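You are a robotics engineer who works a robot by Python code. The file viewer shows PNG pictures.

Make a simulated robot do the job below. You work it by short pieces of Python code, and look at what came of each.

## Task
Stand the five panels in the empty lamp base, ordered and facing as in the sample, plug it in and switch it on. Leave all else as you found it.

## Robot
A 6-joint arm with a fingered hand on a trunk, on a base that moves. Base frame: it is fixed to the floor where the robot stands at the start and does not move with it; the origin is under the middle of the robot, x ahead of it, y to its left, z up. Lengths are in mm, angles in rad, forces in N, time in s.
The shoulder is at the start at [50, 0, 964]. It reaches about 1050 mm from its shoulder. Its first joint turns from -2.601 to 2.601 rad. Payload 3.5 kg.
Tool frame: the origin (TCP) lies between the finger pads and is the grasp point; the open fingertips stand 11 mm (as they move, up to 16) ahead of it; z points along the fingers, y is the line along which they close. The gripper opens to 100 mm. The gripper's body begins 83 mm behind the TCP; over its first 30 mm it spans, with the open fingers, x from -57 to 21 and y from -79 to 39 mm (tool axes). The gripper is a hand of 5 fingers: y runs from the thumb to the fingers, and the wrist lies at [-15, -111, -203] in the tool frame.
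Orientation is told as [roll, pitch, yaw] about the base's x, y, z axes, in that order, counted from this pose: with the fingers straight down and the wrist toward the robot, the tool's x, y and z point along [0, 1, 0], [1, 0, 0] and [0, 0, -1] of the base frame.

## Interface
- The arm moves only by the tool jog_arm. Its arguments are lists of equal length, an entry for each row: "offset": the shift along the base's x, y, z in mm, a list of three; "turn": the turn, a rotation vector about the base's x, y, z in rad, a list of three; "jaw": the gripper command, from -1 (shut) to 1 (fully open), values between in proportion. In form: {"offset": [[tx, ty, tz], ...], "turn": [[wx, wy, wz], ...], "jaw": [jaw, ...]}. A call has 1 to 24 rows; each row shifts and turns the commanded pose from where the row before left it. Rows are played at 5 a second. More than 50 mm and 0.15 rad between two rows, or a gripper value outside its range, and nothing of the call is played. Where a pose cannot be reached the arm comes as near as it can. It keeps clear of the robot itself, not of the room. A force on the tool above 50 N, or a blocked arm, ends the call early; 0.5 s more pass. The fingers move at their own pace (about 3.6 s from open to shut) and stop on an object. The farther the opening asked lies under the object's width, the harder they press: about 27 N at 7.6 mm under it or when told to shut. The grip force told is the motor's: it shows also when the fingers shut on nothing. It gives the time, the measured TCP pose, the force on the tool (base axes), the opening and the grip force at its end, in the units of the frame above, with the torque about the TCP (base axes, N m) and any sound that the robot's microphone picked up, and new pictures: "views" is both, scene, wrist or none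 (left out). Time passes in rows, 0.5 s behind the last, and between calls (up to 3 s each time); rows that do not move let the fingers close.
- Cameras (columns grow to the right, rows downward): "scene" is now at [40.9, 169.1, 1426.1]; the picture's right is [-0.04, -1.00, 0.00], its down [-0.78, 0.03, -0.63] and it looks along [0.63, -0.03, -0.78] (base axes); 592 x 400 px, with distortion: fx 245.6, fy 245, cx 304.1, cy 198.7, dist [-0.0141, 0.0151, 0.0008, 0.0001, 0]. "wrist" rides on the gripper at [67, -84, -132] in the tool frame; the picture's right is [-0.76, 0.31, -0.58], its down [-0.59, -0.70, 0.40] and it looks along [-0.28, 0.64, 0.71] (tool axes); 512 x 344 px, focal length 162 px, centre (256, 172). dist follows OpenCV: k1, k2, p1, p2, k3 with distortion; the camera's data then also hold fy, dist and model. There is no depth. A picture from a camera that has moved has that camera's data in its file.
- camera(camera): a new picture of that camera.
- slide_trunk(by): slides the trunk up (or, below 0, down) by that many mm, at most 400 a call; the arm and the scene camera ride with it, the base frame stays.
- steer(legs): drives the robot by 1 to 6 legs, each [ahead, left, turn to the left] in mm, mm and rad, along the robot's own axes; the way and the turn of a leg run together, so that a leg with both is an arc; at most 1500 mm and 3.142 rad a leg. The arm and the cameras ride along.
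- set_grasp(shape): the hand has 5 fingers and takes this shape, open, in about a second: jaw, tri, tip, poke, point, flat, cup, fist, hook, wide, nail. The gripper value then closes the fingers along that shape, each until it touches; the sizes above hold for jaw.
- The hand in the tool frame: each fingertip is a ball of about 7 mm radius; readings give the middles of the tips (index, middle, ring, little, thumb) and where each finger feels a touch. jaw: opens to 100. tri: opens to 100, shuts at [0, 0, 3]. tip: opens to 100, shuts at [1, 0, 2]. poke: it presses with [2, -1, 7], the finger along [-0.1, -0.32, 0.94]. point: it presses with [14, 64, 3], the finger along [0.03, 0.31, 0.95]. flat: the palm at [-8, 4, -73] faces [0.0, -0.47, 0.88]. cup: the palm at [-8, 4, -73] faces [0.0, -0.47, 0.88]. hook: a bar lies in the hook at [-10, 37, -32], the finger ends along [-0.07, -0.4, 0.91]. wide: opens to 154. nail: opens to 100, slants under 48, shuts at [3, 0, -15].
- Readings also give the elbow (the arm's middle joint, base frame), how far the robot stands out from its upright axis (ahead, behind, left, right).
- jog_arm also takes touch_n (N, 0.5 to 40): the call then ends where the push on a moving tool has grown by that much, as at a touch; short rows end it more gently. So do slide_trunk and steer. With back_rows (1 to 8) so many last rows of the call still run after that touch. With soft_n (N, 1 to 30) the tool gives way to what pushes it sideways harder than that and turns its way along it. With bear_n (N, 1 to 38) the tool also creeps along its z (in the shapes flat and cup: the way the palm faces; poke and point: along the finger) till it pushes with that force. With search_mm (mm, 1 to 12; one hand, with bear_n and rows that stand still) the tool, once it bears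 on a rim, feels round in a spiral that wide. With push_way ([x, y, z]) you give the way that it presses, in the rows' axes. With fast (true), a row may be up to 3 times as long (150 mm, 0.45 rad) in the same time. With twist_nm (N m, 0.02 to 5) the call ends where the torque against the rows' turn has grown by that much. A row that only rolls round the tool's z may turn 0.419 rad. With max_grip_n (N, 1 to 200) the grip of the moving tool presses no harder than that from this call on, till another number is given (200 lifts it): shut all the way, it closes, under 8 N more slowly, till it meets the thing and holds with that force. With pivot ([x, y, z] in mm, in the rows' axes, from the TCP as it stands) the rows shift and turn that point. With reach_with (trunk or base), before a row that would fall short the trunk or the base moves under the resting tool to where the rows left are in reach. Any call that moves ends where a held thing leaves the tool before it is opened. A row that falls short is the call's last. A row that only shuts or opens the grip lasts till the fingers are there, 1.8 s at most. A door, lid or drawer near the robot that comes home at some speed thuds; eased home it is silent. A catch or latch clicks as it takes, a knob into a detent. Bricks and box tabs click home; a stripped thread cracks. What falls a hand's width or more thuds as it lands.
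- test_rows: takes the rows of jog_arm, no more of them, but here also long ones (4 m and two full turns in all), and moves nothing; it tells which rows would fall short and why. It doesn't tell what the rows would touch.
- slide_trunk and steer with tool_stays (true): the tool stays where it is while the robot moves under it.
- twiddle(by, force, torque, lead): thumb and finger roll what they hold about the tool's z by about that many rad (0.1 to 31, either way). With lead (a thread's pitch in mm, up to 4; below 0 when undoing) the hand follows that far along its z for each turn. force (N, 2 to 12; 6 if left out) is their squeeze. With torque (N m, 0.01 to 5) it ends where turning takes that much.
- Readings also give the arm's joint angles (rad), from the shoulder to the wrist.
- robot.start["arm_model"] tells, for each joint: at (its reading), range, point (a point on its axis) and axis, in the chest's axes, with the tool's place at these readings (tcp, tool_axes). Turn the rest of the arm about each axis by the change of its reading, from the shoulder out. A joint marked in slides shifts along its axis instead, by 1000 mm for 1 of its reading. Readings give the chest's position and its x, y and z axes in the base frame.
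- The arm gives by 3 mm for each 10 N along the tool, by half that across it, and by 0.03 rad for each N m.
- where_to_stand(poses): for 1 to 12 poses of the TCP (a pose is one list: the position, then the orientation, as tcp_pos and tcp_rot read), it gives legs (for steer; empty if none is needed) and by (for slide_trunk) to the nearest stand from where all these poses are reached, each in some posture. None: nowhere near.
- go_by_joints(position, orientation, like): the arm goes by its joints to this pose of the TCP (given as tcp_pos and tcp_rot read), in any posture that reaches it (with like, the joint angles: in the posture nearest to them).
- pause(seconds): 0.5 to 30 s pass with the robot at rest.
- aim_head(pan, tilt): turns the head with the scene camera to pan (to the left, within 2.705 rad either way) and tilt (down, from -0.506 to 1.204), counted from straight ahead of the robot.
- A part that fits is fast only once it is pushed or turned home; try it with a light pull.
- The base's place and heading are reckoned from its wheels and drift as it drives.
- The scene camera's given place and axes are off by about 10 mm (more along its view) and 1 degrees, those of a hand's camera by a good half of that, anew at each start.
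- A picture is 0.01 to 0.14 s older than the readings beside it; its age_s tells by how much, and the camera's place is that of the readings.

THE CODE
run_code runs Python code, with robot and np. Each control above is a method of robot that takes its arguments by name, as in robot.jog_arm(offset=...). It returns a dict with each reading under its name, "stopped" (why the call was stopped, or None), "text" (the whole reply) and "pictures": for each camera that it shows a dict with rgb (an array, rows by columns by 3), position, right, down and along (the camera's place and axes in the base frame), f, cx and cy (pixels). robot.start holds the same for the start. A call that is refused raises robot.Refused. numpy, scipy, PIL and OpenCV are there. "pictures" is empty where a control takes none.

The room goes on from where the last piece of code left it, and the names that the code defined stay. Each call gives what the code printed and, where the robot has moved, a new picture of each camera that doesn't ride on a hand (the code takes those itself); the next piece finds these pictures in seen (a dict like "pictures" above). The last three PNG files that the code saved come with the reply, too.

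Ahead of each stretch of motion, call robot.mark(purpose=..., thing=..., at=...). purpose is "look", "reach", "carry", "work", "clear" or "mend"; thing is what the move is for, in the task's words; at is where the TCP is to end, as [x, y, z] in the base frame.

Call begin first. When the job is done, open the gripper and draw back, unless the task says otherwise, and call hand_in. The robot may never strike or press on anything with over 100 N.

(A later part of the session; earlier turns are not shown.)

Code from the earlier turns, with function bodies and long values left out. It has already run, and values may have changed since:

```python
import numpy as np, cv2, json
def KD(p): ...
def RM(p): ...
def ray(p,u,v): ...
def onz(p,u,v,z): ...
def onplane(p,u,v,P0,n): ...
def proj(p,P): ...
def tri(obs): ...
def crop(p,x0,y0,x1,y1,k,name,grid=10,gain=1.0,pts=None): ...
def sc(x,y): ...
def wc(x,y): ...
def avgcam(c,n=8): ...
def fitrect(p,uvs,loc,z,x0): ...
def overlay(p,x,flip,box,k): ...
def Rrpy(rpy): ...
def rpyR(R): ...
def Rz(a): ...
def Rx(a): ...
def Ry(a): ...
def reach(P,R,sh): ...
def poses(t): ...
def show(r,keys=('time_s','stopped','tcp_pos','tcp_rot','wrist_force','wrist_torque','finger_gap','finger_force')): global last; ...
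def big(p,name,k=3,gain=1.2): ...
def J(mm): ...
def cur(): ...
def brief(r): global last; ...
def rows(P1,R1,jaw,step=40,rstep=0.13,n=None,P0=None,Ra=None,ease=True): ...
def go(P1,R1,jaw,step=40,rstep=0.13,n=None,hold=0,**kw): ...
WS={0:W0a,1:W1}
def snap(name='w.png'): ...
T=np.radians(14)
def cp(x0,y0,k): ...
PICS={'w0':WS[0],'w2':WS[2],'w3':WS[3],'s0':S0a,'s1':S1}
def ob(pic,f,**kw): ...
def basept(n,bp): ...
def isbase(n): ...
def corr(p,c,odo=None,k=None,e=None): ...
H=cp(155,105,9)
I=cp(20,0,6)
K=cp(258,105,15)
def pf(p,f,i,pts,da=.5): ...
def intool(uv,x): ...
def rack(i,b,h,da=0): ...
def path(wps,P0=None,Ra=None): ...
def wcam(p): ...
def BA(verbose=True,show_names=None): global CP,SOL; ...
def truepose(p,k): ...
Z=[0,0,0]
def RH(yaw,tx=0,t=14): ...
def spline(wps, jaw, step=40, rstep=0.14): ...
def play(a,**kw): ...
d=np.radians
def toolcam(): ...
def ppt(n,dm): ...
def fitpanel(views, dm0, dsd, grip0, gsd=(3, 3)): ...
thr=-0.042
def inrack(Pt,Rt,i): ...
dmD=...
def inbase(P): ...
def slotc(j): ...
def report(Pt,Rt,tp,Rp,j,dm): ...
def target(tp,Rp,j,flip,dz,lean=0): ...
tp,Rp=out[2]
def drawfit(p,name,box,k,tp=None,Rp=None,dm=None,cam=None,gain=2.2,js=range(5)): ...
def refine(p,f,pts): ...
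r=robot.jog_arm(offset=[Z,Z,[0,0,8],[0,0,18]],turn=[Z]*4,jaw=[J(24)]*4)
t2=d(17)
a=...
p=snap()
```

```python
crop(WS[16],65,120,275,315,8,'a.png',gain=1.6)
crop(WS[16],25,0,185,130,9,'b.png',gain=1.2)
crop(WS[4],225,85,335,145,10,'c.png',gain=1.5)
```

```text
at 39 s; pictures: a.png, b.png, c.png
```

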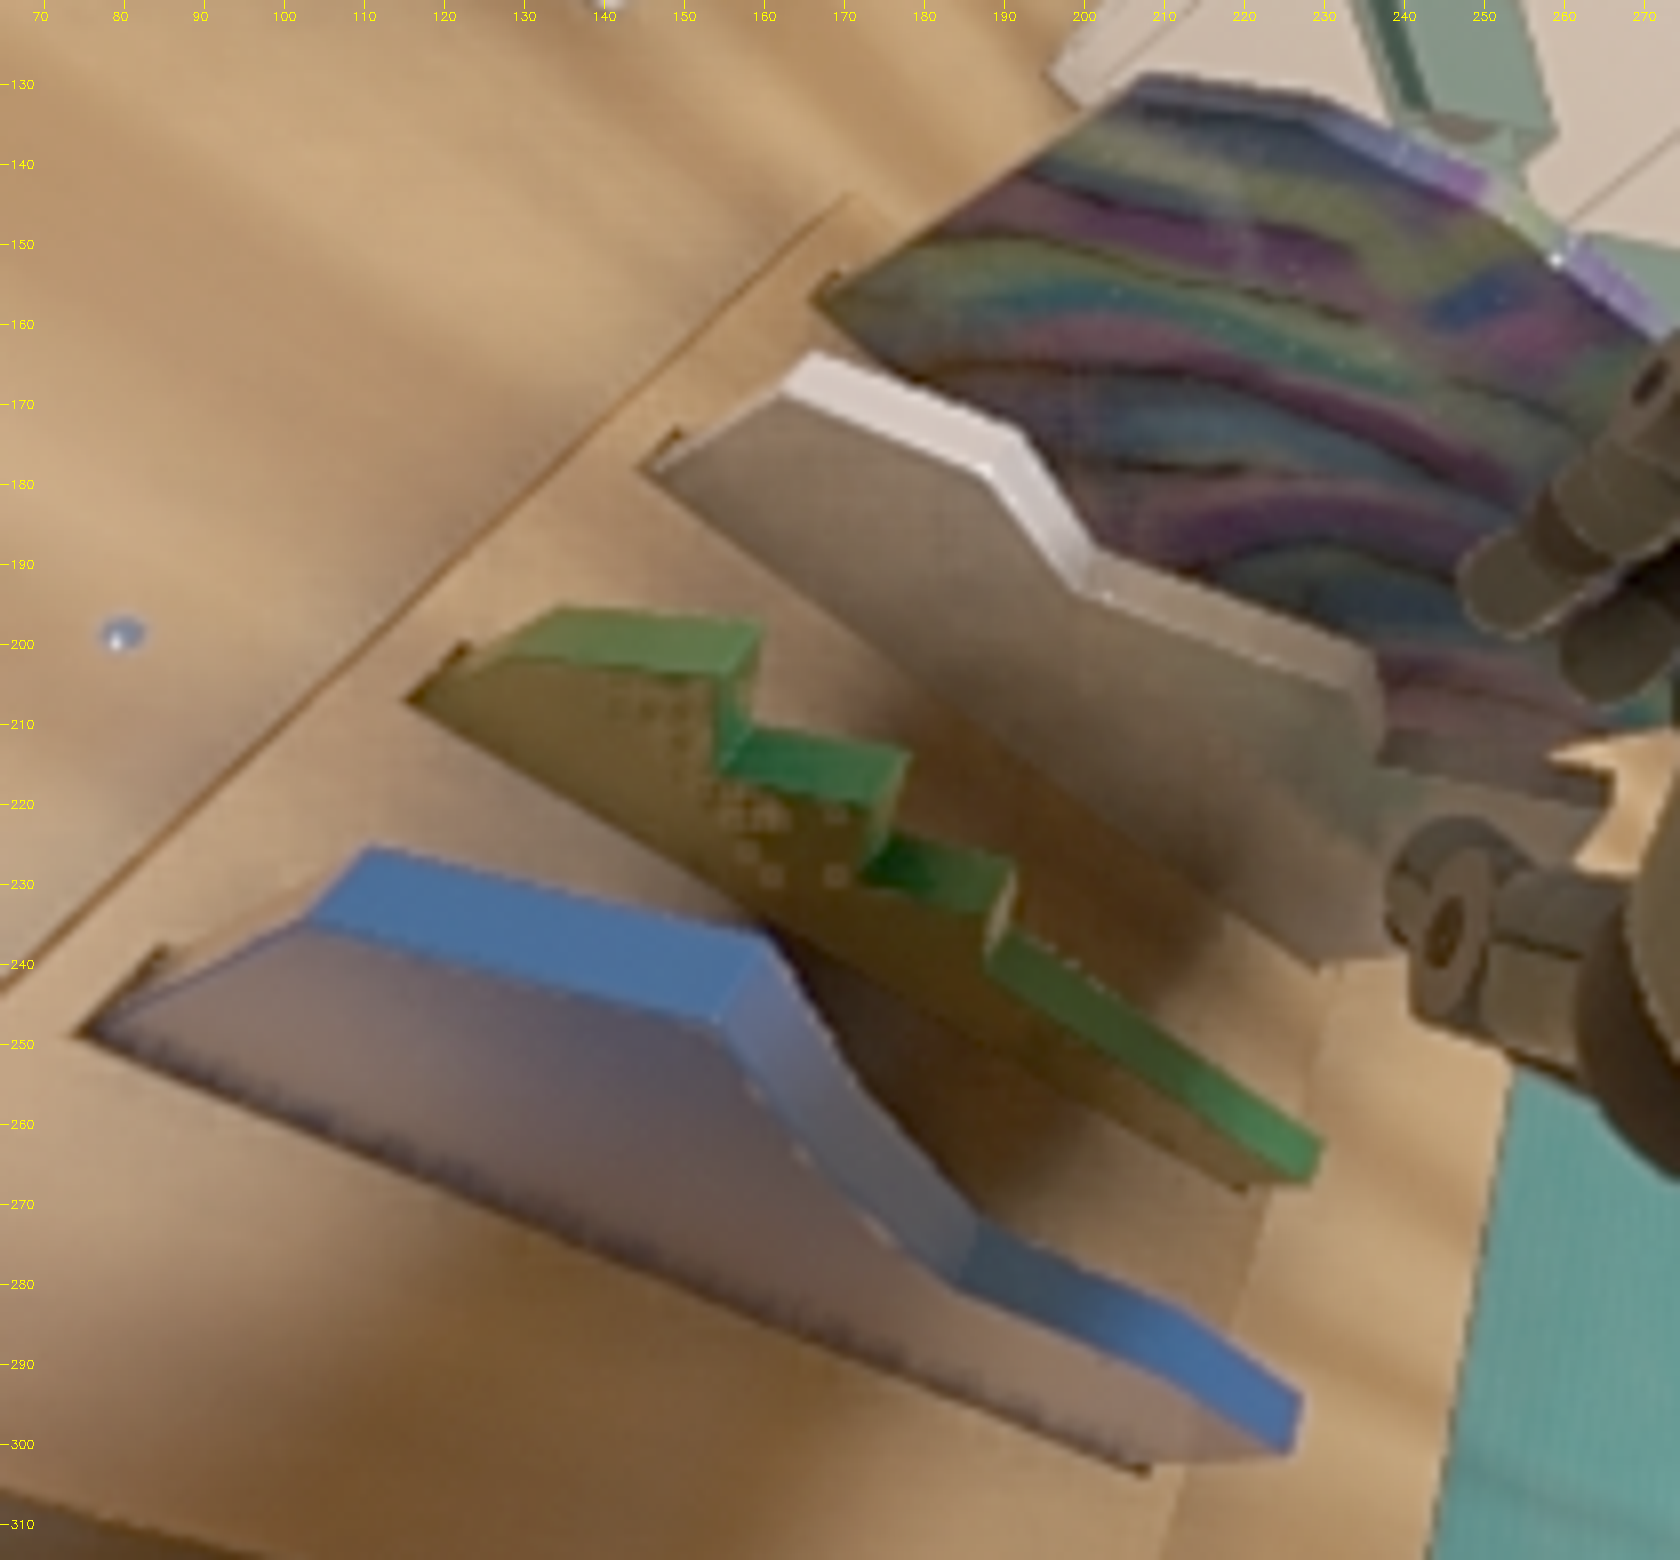

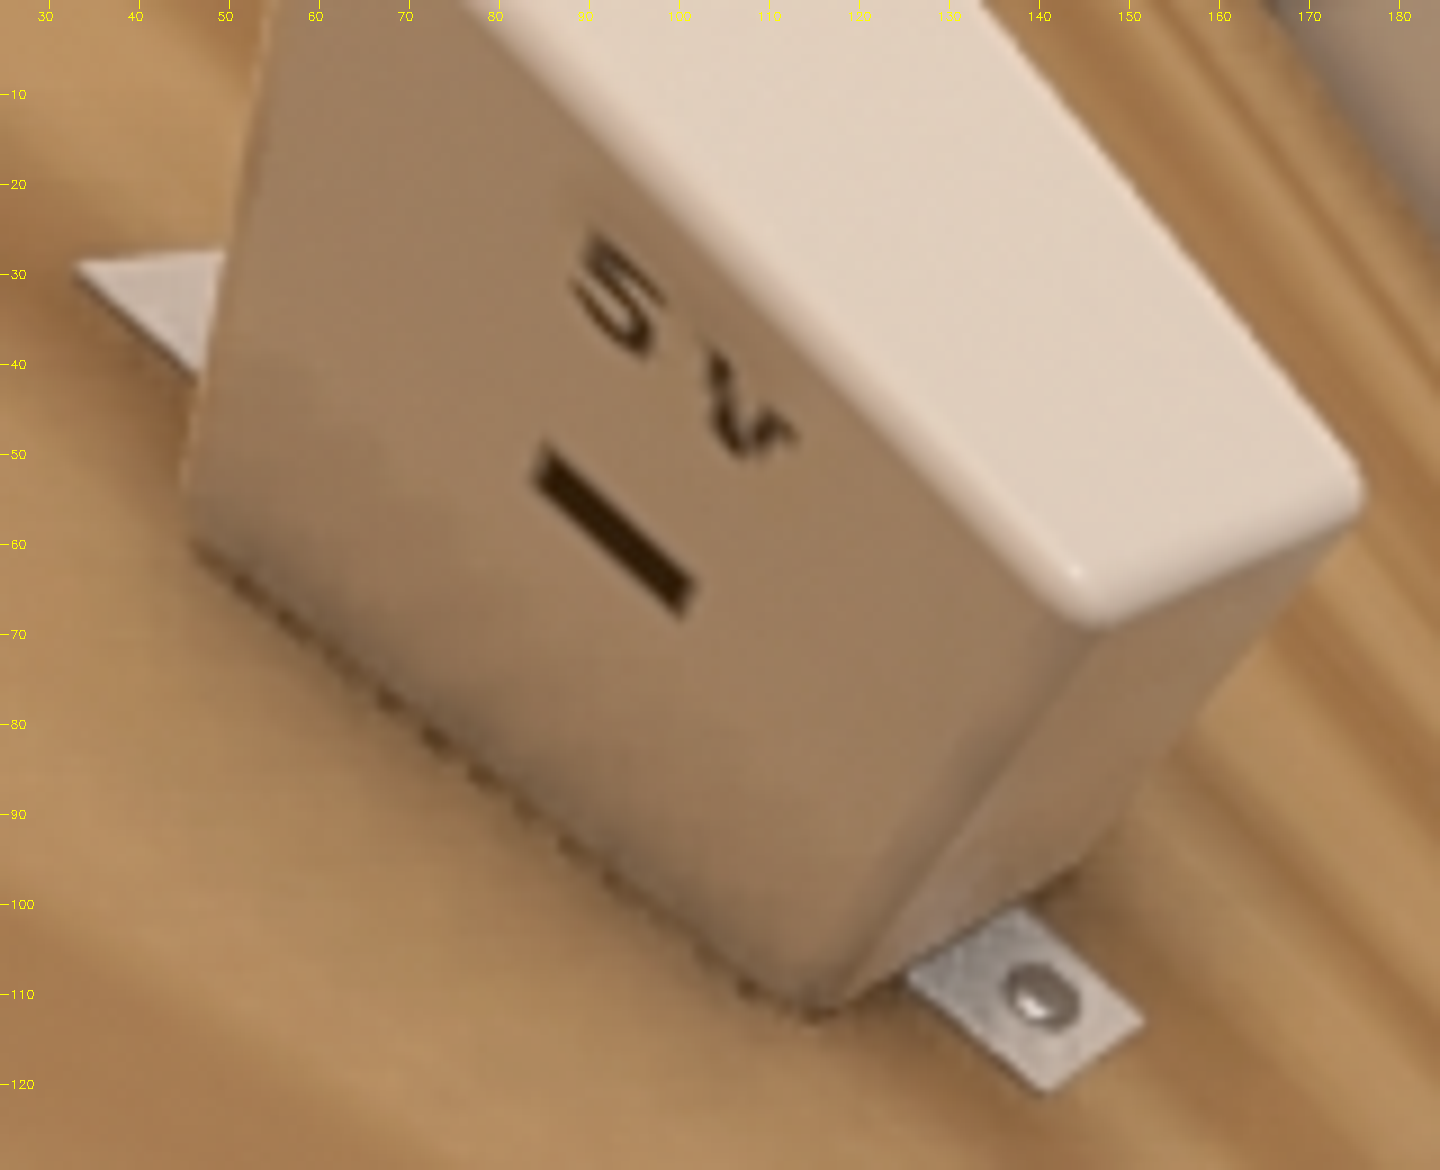

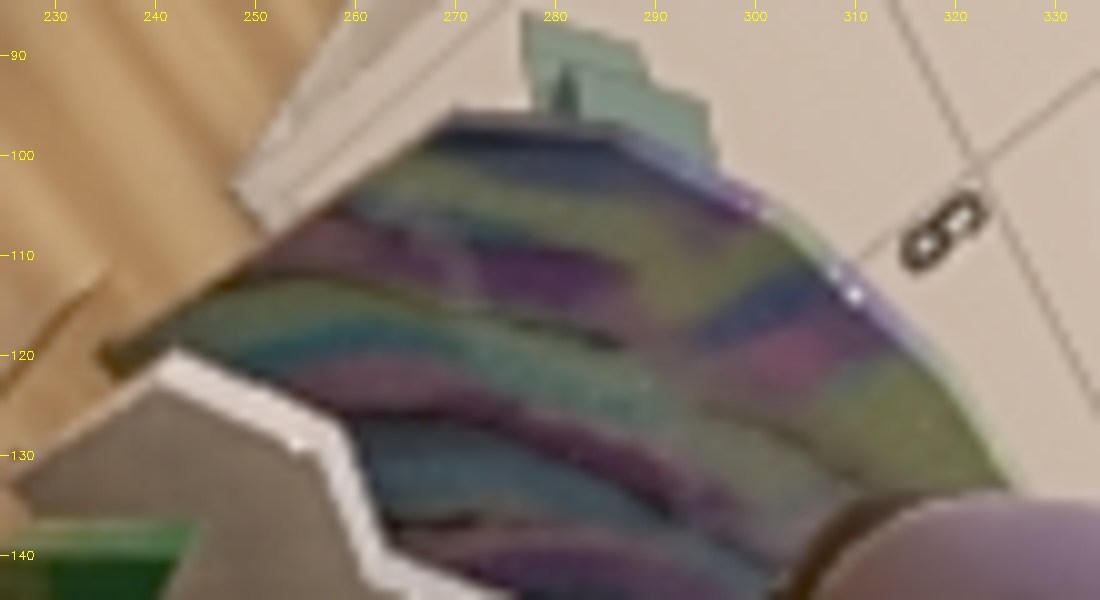

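```python
O=cp(65,120,8);U=cp(25,0,9);X4=cp(225,85,10)
PICS['w16']=WS[16]
ob('w16',O,blueLb=(68,1034),blueRb=(1150,1479),greenLb=(401,700),greenRb=(1246,1195),whiteLb=(635,467),whiteRb=(1320,975),skyLb=(807,302),rackBL=(853,192),vio=(122,634),whiteLt=(777,393),wp1=(984,477),wv1=(1077,593),wp2=(1349,692),skyLt=(1114,100),skyLtb=(1143,71),skyp1b=(1325,98),gt1b=(768,622),gt2b=(913,750),gt3b=(1019,862),cardBL=(1046,73))
ob('w16',U,port=(614,534),screwR=(1041,998),tabRa=(1046,1096),tabRb=(1148,1021),tabLa=(72,264))
ob('w16',wc,pink=(105,752),darkLb=(26,944),cardTL=(1008,23))
ob('w4',H,wp1=(915,232),wv1=(957,342),wp2=(1178,432),gt1b=(814,289),gt2b=(882,417),gt3b=(930,535))
ob('w4',X4,skyLt=(437,128),skyLtb=(456,108),skyp1b=(620,122))
ob('w4',I,tabRa=(1183,570),tabRb=(1216,536),tabLa=(855,186))
BA(show_names=['darkLb','blueLb','blueRb','greenLb','greenRb','whiteLb','whiteRb','skyLb','rackFL','rackFR','rackFLb','port','pink','tabRa','tabRb','tabLa','plugback'])
TC=toolcam()
Ls=np.array([SOL[k+'Lb'] for k in ('dark','blue','green','white','sky')]);Rs=np.array([SOL[k+'Rb'] for k in ('blue','green','white')])
print(np.diff(Ls,axis=0),Ls[1:4]-Rs)
```

```text
wc [ 2.486 -3.846  7.234  0.009  0.002  0.006] +- [0.979 0.731 0.978 0.003]
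sc [ 2.854  2.269 -2.954 -0.007  0.002 -0.006] +- [3.408 3.295 2.8   0.004]
odo [ 0.369  0.638 -0.001] +- [1.693 1.949 0.003]
wk [-0.048 -0.452 -0.507] +- [0.27  0.268 0.284]
base [614.494 320.329   0.018 871.085 131.286 198.944  22.025 150.77    8.443   0.078] +- [0.75  0.653 0.004 1.5  ]
ew0 [ 0.  0.  0. -0. -0.  0.] +- [0.8   0.8   0.8   0.004]
ew2 [ 0.33   0.001 -0.158  0.002 -0.002  0.003] +- [0.769 0.748 0.727 0.003]
ew3 [-0.463  0.102 -0.038 -0.001  0.002 -0.   ] +- [0.55  0.604 0.56  0.002]
es0 [ 0.015  0.025 -0.003  0.     0.    -0.   ] +- [0.592 0.593 0.576 0.001]
es1 [-0.033 -0.045 -0.001 -0.     0.     0.   ] +- [0.591 0.593 0.576 0.001]
ew4 [-0.237 -0.464 -0.074 -0.001  0.001  0.001] +- [0.48  0.538 0.482 0.002]
ew5 [ 0.435  1.295  0.115 -0.001 -0.     0.   ] +- [0.466 0.541 0.475 0.002]
ew11 [-0.392 -0.393 -0.287  0.     0.002 -0.   ] +- [0.815 0.804 0.549 0.003]
ew9 [-0.028  0.058  0.291  0.001 -0.001  0.   ] +- [0.558 0.521 0.598 0.003]
ew10 [ 0.115  0.776  0.152  0.004 -0.001 -0.   ] +- [0.636 0.622 0.644 0.003]
ew16 [ 0.262 -1.287  0.011  0.    -0.002  0.   ] +- [0.622 0.7   0.59  0.003]
blueLb [711.188  78.802 860.189] +- [0.785 0.756 1.584]
blueRb [705.565 -71.503 861.296] +- [1.113 1.38  1.776]
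darkLb [671.607  80.136 859.564] +- [0.696 0.711 1.565]
greenLb [750.823  77.305 860.343] +- [0.942 0.836 1.652]
pink [704.573  95.567 841.598] +- [0.776 0.727 1.647]
plugback [712.478 152.084 848.384] +- [1.153 0.67  1.997]
port [841.197 180.081 892.133] +- [1.346 0.922 1.71 ]
rackFL [656.485  87.565 858.646] +- [0.805 0.775 1.82 ]
rackFLb [655.812  87.902 844.528] +- [0.812 0.786 1.904]
rackFR [649.93  -76.507 859.381] +- [1.038 1.422 1.677]
skyLb [830.167  73.531 861.248] +- [1.591 1.079 1.974]
tabLa [859.004 236.991 844.421] +- [1.98  1.382 2.395]
tabRa [859.521 123.091 846.237] +- [2.497 1.079 2.87 ]
tabRb [883.3   123.362 847.093] +- [3.024 1.153 3.083]
whiteLb [790.278  75.739 861.859] +- [1.436 1.03  2.317]
rms 0.21082319040718836 fix [0.393 1.177]
('w4', 'whiteLb') [-0.421 -1.21 ]
Traceback (most recent call last):
  File "code33", line 12, in <module>
    Ls=np.array([SOL[k+'Lb'] for k in ('dark','blue','green','white','sky')]);Rs=np.array([SOL[k+'Rb'] for k in ('blue','green','white')])
                                                                                           ~~~^^^^^^^^
KeyError: 'greenRb'
at 39 s; pictures: none, as the robot has not moved
```

```python
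thr=-0.040; ex=Rz(thr)@[1,0,0]; ey=Rz(thr)@[0,1,0]; c0=SOL['darkLb']-75.4*ey; c0[2]=860.3; RP=39.7
ZF=c0[2]-11.5  # foot level in the rack
def rk(P,i): return np.round([(P-c0)@ex-RP*i-4.25,(P-c0)@ey,P[2]-ZF],1).tolist()
def rack(i,b,h,da=0): return np.array([c0[0],c0[1],ZF])+ex*(RP*i+4.25+da)+ey*b+[0,0,h]
for n,i in [('whiteLt',3),('wp1',3),('wv1',3),('wp2',3),('whitepk',3),('skyLt',4),('skyLtb',4),('skyp1b',4),('gt1b',2),('gt2b',2),('gt3b',2),('skyLb',4),('greenLb',2)]: print(n,rk(SOL[n],i))
w16=CP['w16']
def pf(p,f,i,pts,da,lean=0):
    return [rk(onplane(p,*f(*q),rack(i,0,6,da),Ry(lean)@ex),i)[1:] for q in pts]
print('white f',pf(w16,O,3,[(777,393),(984,477),(1077,593),(1349,692),(1373,765),(1606,811)],-3.6))
print('white b',pf(w16,O,3,[(814,350),(1019,430),(1105,550),(1375,652),(1385,730),(1614,770)],3.6))
print('green f',pf(w16,O,2,[(497,654),(721,677),(715,773),(871,808),(857,882),(984,914),(984,972),(1309,1188)],-3.6))
print('green b',pf(w16,O,2,[(560,601),(768,622),(752,724),(913,750),(890,832),(1019,862),(1008,925),(1326,1143)],3.6))
print('blue f',pf(w16,O,1,[(300,921),(718,1023),(830,1187),(950,1286),(1165,1376),(1291,1459)],-3.6,.11))
print('blue b',pf(w16,O,1,[(367,843),(770,932),(872,1103),(982,1215),(1181,1309),(1304,1396)],3.6,.11))
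print('sky f',pf(w16,O,4,[(1114,100),(1305,125),(1480,203),(1645,335)],-3.6))
print('sky s',pf(CP['s1'],K,4,[(140,290),(200,215),(280,165),(400,130),(500,115),(600,110),(700,125),(800,190)],0))
print('white s',pf(CP['s1'],K,3,[(138,553),(238,498),(333,523),(483,425),(550,465),(653,352),(805,510)],0))
print('tcp',rk(truepose(WS[16],'w16')[0],3))
```

```text
whiteLt [-3.8, 74.5, 48.8]
wp1 [-3.3, 51.3, 63.7]
wv1 [-2.5, 28.8, 56.1]
wp2 [-3.8, -3.3, 82.6]
whitepk [4.4, -41.4, 100.9]
skyLt [-5.4, 75.1, 91.3]
skyLtb [2.0, 74.8, 92.2]
skyp1b [2.5, 59.3, 112.4]
gt1b [3.8, 61.6, 64.9]
gt2b [4.5, 37.4, 58.5]
gt3b [4.6, 13.3, 49.8]
skyLb [-4.4, 75.1, 12.4]
greenLb [-4.4, 75.7, 11.5]
white f [[74.4, 48.4], [51.3, 64.0], [29.1, 57.6], [-3.4, 82.4], [-19.7, 73.5], [-40.9, 102.7]]
white b [[74.9, 50.2], [52.1, 66.6], [29.6, 59.4], [-4.0, 84.1], [-20.6, 72.5], [-41.1, 102.7]]
green f [[75.3, 37.3], [61.6, 64.4], [49.9, 42.2], [37.7, 58.2], [25.8, 37.3], [14.6, 50.7], [2.0, 34.4], [-73.3, 30.1]]
green b [[74.7, 40.1], [61.6, 65.2], [49.6, 41.5], [38.1, 60.4], [25.7, 37.6], [14.4, 52.0], [1.5, 33.5], [-73.7, 30.5]]
blue f [[74.9, 61.0], [48.3, 82.4], [20.0, 59.6], [-5.5, 48.2], [-37.9, 51.8], [-72.4, 43.4]]
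blue b [[75.1, 60.3], [49.5, 84.0], [21.8, 62.3], [-4.9, 48.9], [-37.4, 51.2], [-71.6, 43.4]]
sky f [[74.8, 89.7], [59.0, 111.4], [38.3, 125.4], [9.6, 133.8]]
sky s [[74.3, 90.5], [58.9, 109.9], [40.3, 122.4], [13.7, 131.1], [-8.1, 134.9], [-29.6, 136.2], [-51.1, 132.7], [-73.2, 117.0]]
white s [[75.6, 48.2], [51.6, 63.6], [30.9, 56.9], [-3.9, 83.6], [-18.3, 73.0], [-41.2, 102.8], [-75.2, 61.1]]
tcp [-16.9, -2.5, 116.1]
at 39 s; pictures: none, as the robot has not moved
```

```python
Rw=RH(thr,9,17)
r=robot.jog_arm(**path([(rack(3,-2,108,-11),Rw,J(30),dict(n=2)),(rack(3,-2,65,-10),Rw,J(30),dict(step=10,ease=False))]),touch_n=4); brief(r)
print(rk(cur()[0],3))
p=snap(None); crop(p,190,110,340,290,7,'a.png',gain=1.6)
```

```text
time_s: 41.7 | tcp_pos: [782.3, -4.1, 914.8] | tcp_rot: [-0.299, -0.158, -0.032] | wrist_force: [0.3, -0.5, 0.8] | wrist_torque: [-0.01, 0.02, -0.02] | finger_gap: 26.8 | finger_force: 0.0 | fingertips: [[5.0, 22.2, 3.8], [-11.2, 22.1, 4.3], [-27.7, 22.8, 0.0], [-43.5, 24.3, -11.0], [-0.5, -23.6, 2.8]] | joint angles: [-0.424, 1.374, 0.0, 0.094, -0.77, -0.855, 0.744] | joints allow a turn about the tool's z of: [2.094, -3.142] | trunk travel left (down, up): [-701.0, 9.0]
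[-9.4, -4.3, 66.0]
wrist pic 17
at 42 s; pictures: scene, a.png
```

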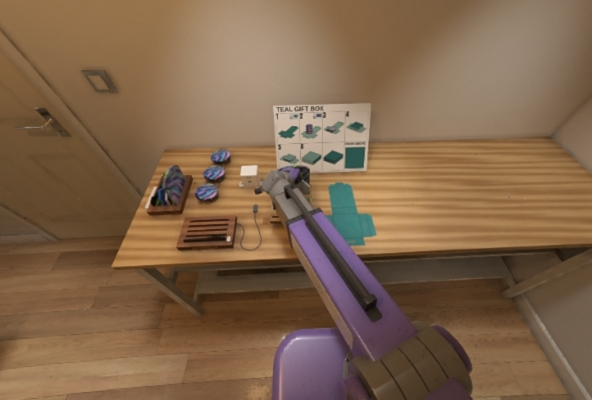

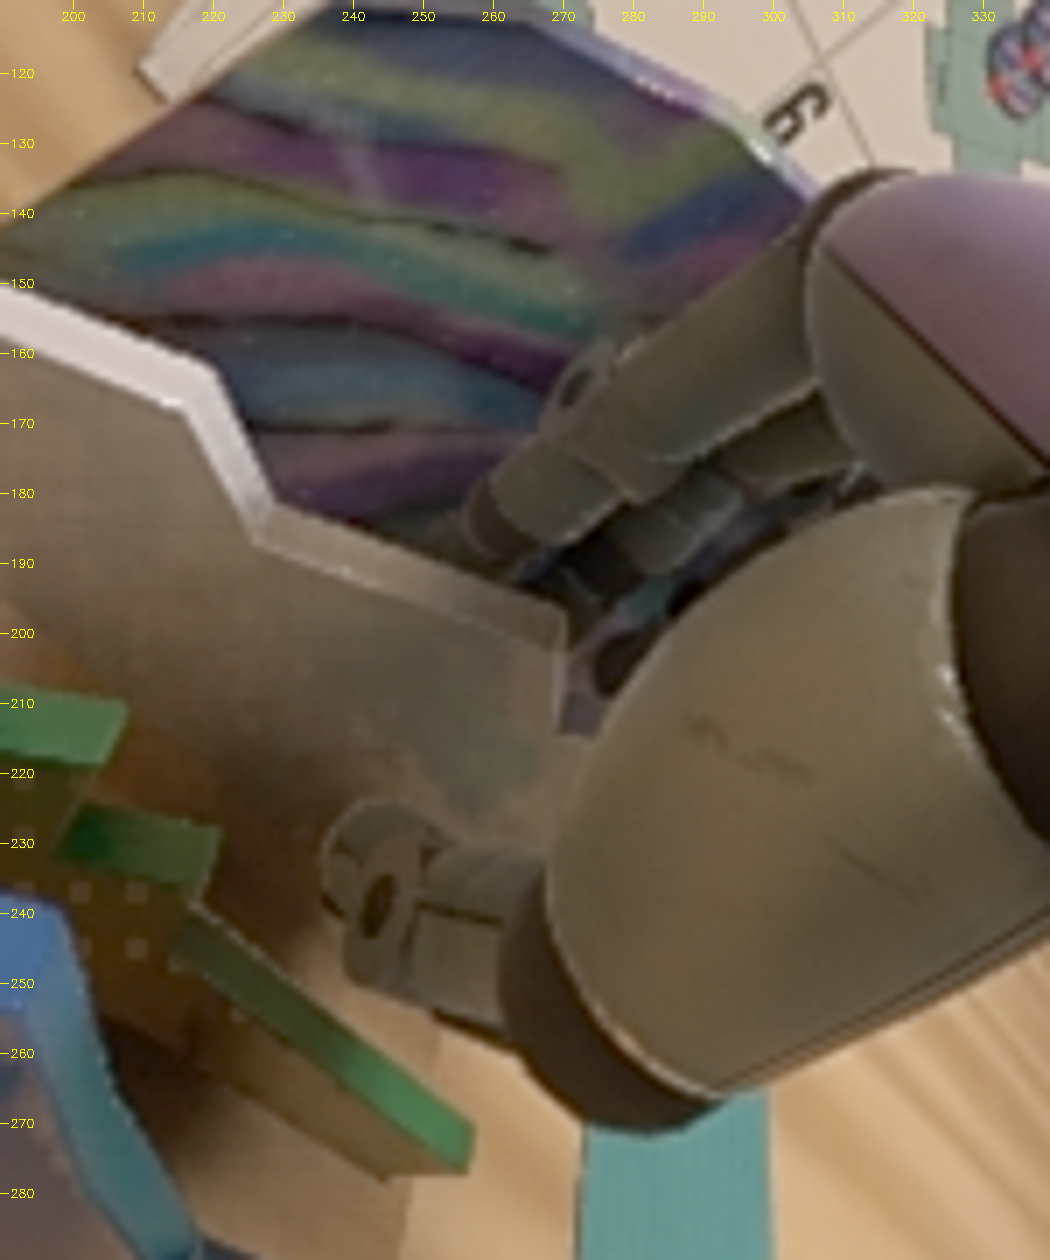

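```python
r=robot.jog_arm(offset=[[0,1,0],[2,0,0],Z,Z,Z],turn=[Z,[0,.025,0],Z,Z,Z],jaw=[-1]*5,max_grip_n=16); brief(r)
print(rk(cur()[0],3))
p=snap(None); crop(p,150,110,340,290,7,'a.png',gain=1.6)
```

```text
time_s: 43.2 | tcp_pos: [784.7, -2.3, 914.3] | tcp_rot: [-0.303, -0.135, -0.029] | wrist_force: [1.8, 0.9, -0.6] | mean force: [0.57, 0.46, 0.42] | wrist_torque: [-0.07, 0.04, 0.06] | finger_gap: 1.9 | finger_force: 16.2 | fingertips: [[5.8, 8.7, 2.3], [-11.4, 7.9, 3.9], [-26.9, 8.1, 1.6], [-42.1, 10.5, -11.4], [0.4, -10.3, 2.6]] | touch: [[6.5, 3.3, 2.0], [-11.3, 3.1, 4.0], [-28.1, 2.7, 1.2], -, [-0.2, -5.1, 2.8]] | joint angles: [-0.422, 1.381, 0.0, 0.099, -0.744, -0.871, 0.712] | joints allow a turn about the tool's z of: [2.094, -2.967] | trunk travel left (down, up): [-701.0, 9.0]
[-7.1, -2.4, 65.5]
wrist pic 18
at 43 s; pictures: scene, a.png
```

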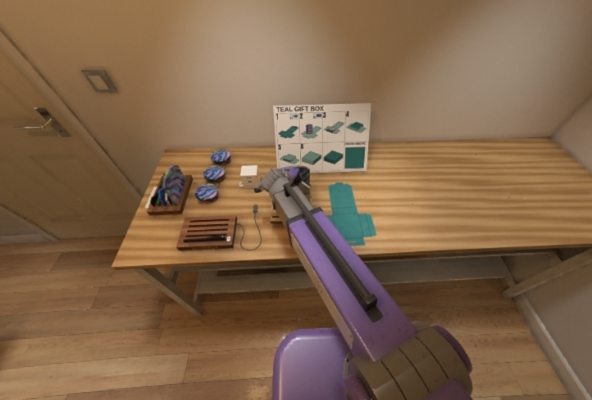

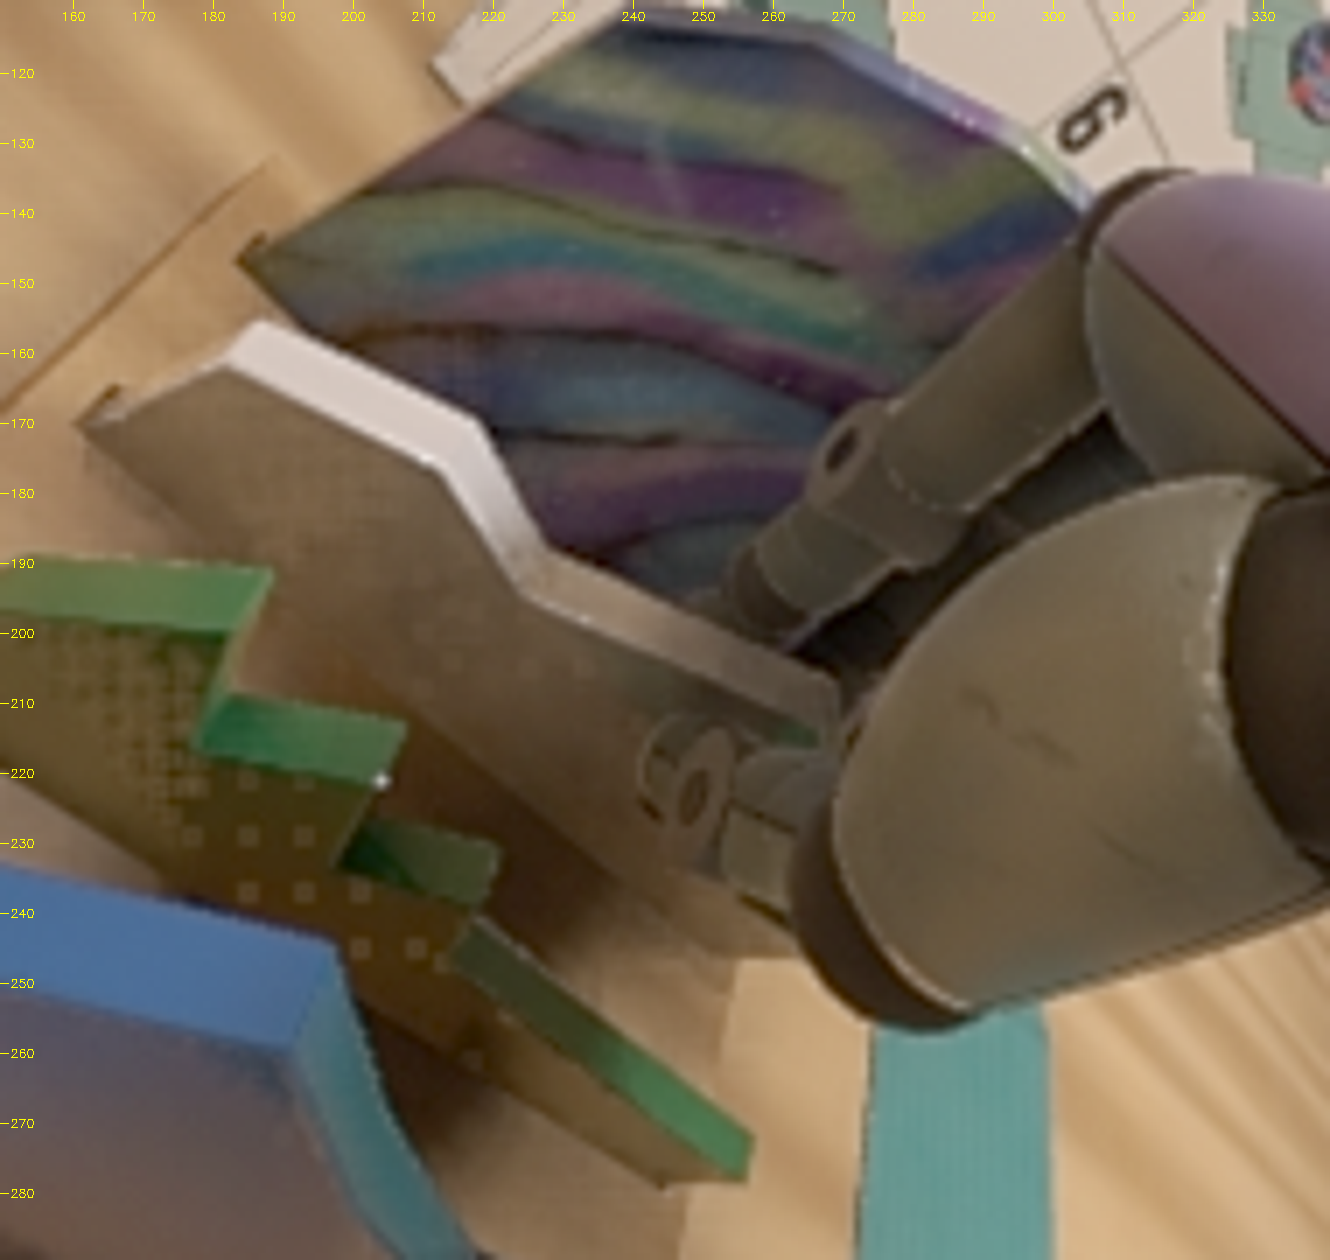

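```python
robot.mark(purpose='carry',thing='white panel',at=[635,322,925])
r=robot.jog_arm(offset=[[-.5,0,4],[-.7,0,6],[-1,0,9],[-2,0,18],[-2,2,22]],turn=[Z]*5,jaw=[-1]*5); brief(r)
p=snap(None); crop(p,130,120,320,290,6,'b.png',gain=1.6)
assert not r['stopped'] and 'touch' in r['text']
a,Q=spline([[742,90,1012,-t2,-.08,d(13)],[690,215,1005,-t2,0,d(60)],[655,295,992,-t2,0,d(122)],[636,322,955,-t2,0,d(186)]],-1,step=45,rstep=.148)
play(a)
p=snap(); drawfit(p,'a.png',(120,120,320,300),8,gain=1.7)
```

```text
time_s: 44.8 | tcp_pos: [778.7, 0.4, 972.4] | tcp_rot: [-0.301, -0.135, -0.039] | wrist_force: [-0.6, 1.3, -1.0] | wrist_torque: [-0.02, -0.02, 0.0] | finger_gap: 0.9 | finger_force: 16.0 | fingertips: [[5.0, 8.8, 1.4], [-12.3, 5.8, 3.7], [-27.3, 5.2, 0.2], [-43.1, 5.1, -11.3], [0.8, -10.3, 3.0]] | touch: [[6.1, 4.2, 2.2], [-10.3, 1.8, 3.5], [-27.3, -0.5, 0.3], -, [-0.2, -5.2, 2.2]] | joint angles: [-0.431, 1.484, 0.0, 0.087, -0.698, -0.96, 0.642] | joints allow a turn about the tool's z of: [1.745, -2.793] | trunk travel left (down, up): [-701.0, 9.0]
wrist pic 19
rows 24 L 558.0 783.0 bend 109.9
time_s: 50.1 | tcp_pos: [635.6, 321.9, 956.2] | tcp_rot: [-0.301, -0.001, -3.033] | wrist_force: [-0.3, 0.1, -0.6] | wrist_torque: [0.02, -0.03, 0.02] | finger_gap: 0.2 | finger_force: 16.0 | fingertips: [[6.8, 8.5, 2.0], [-9.5, 7.1, 4.0], [-27.9, 4.5, -0.4], [-42.9, 3.7, -13.3], [0.2, -10.1, 3.1]] | touch: [[6.7, 2.8, 1.8], [-9.4, 1.9, 3.8], [-26.8, 0.2, 0.6], [-41.9, -1.9, -12.6], [0.0, -5.3, 3.5]] | joint angles: [-0.651, 1.506, 0.0, 0.302, 0.578, -1.922, -2.615] | joints allow a turn about the tool's z of: [5.411, -0.349] | trunk travel left (down, up): [-701.0, 9.0]
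wrist pic 20
at 50 s; pictures: scene, b.png, w.png, a.png
```

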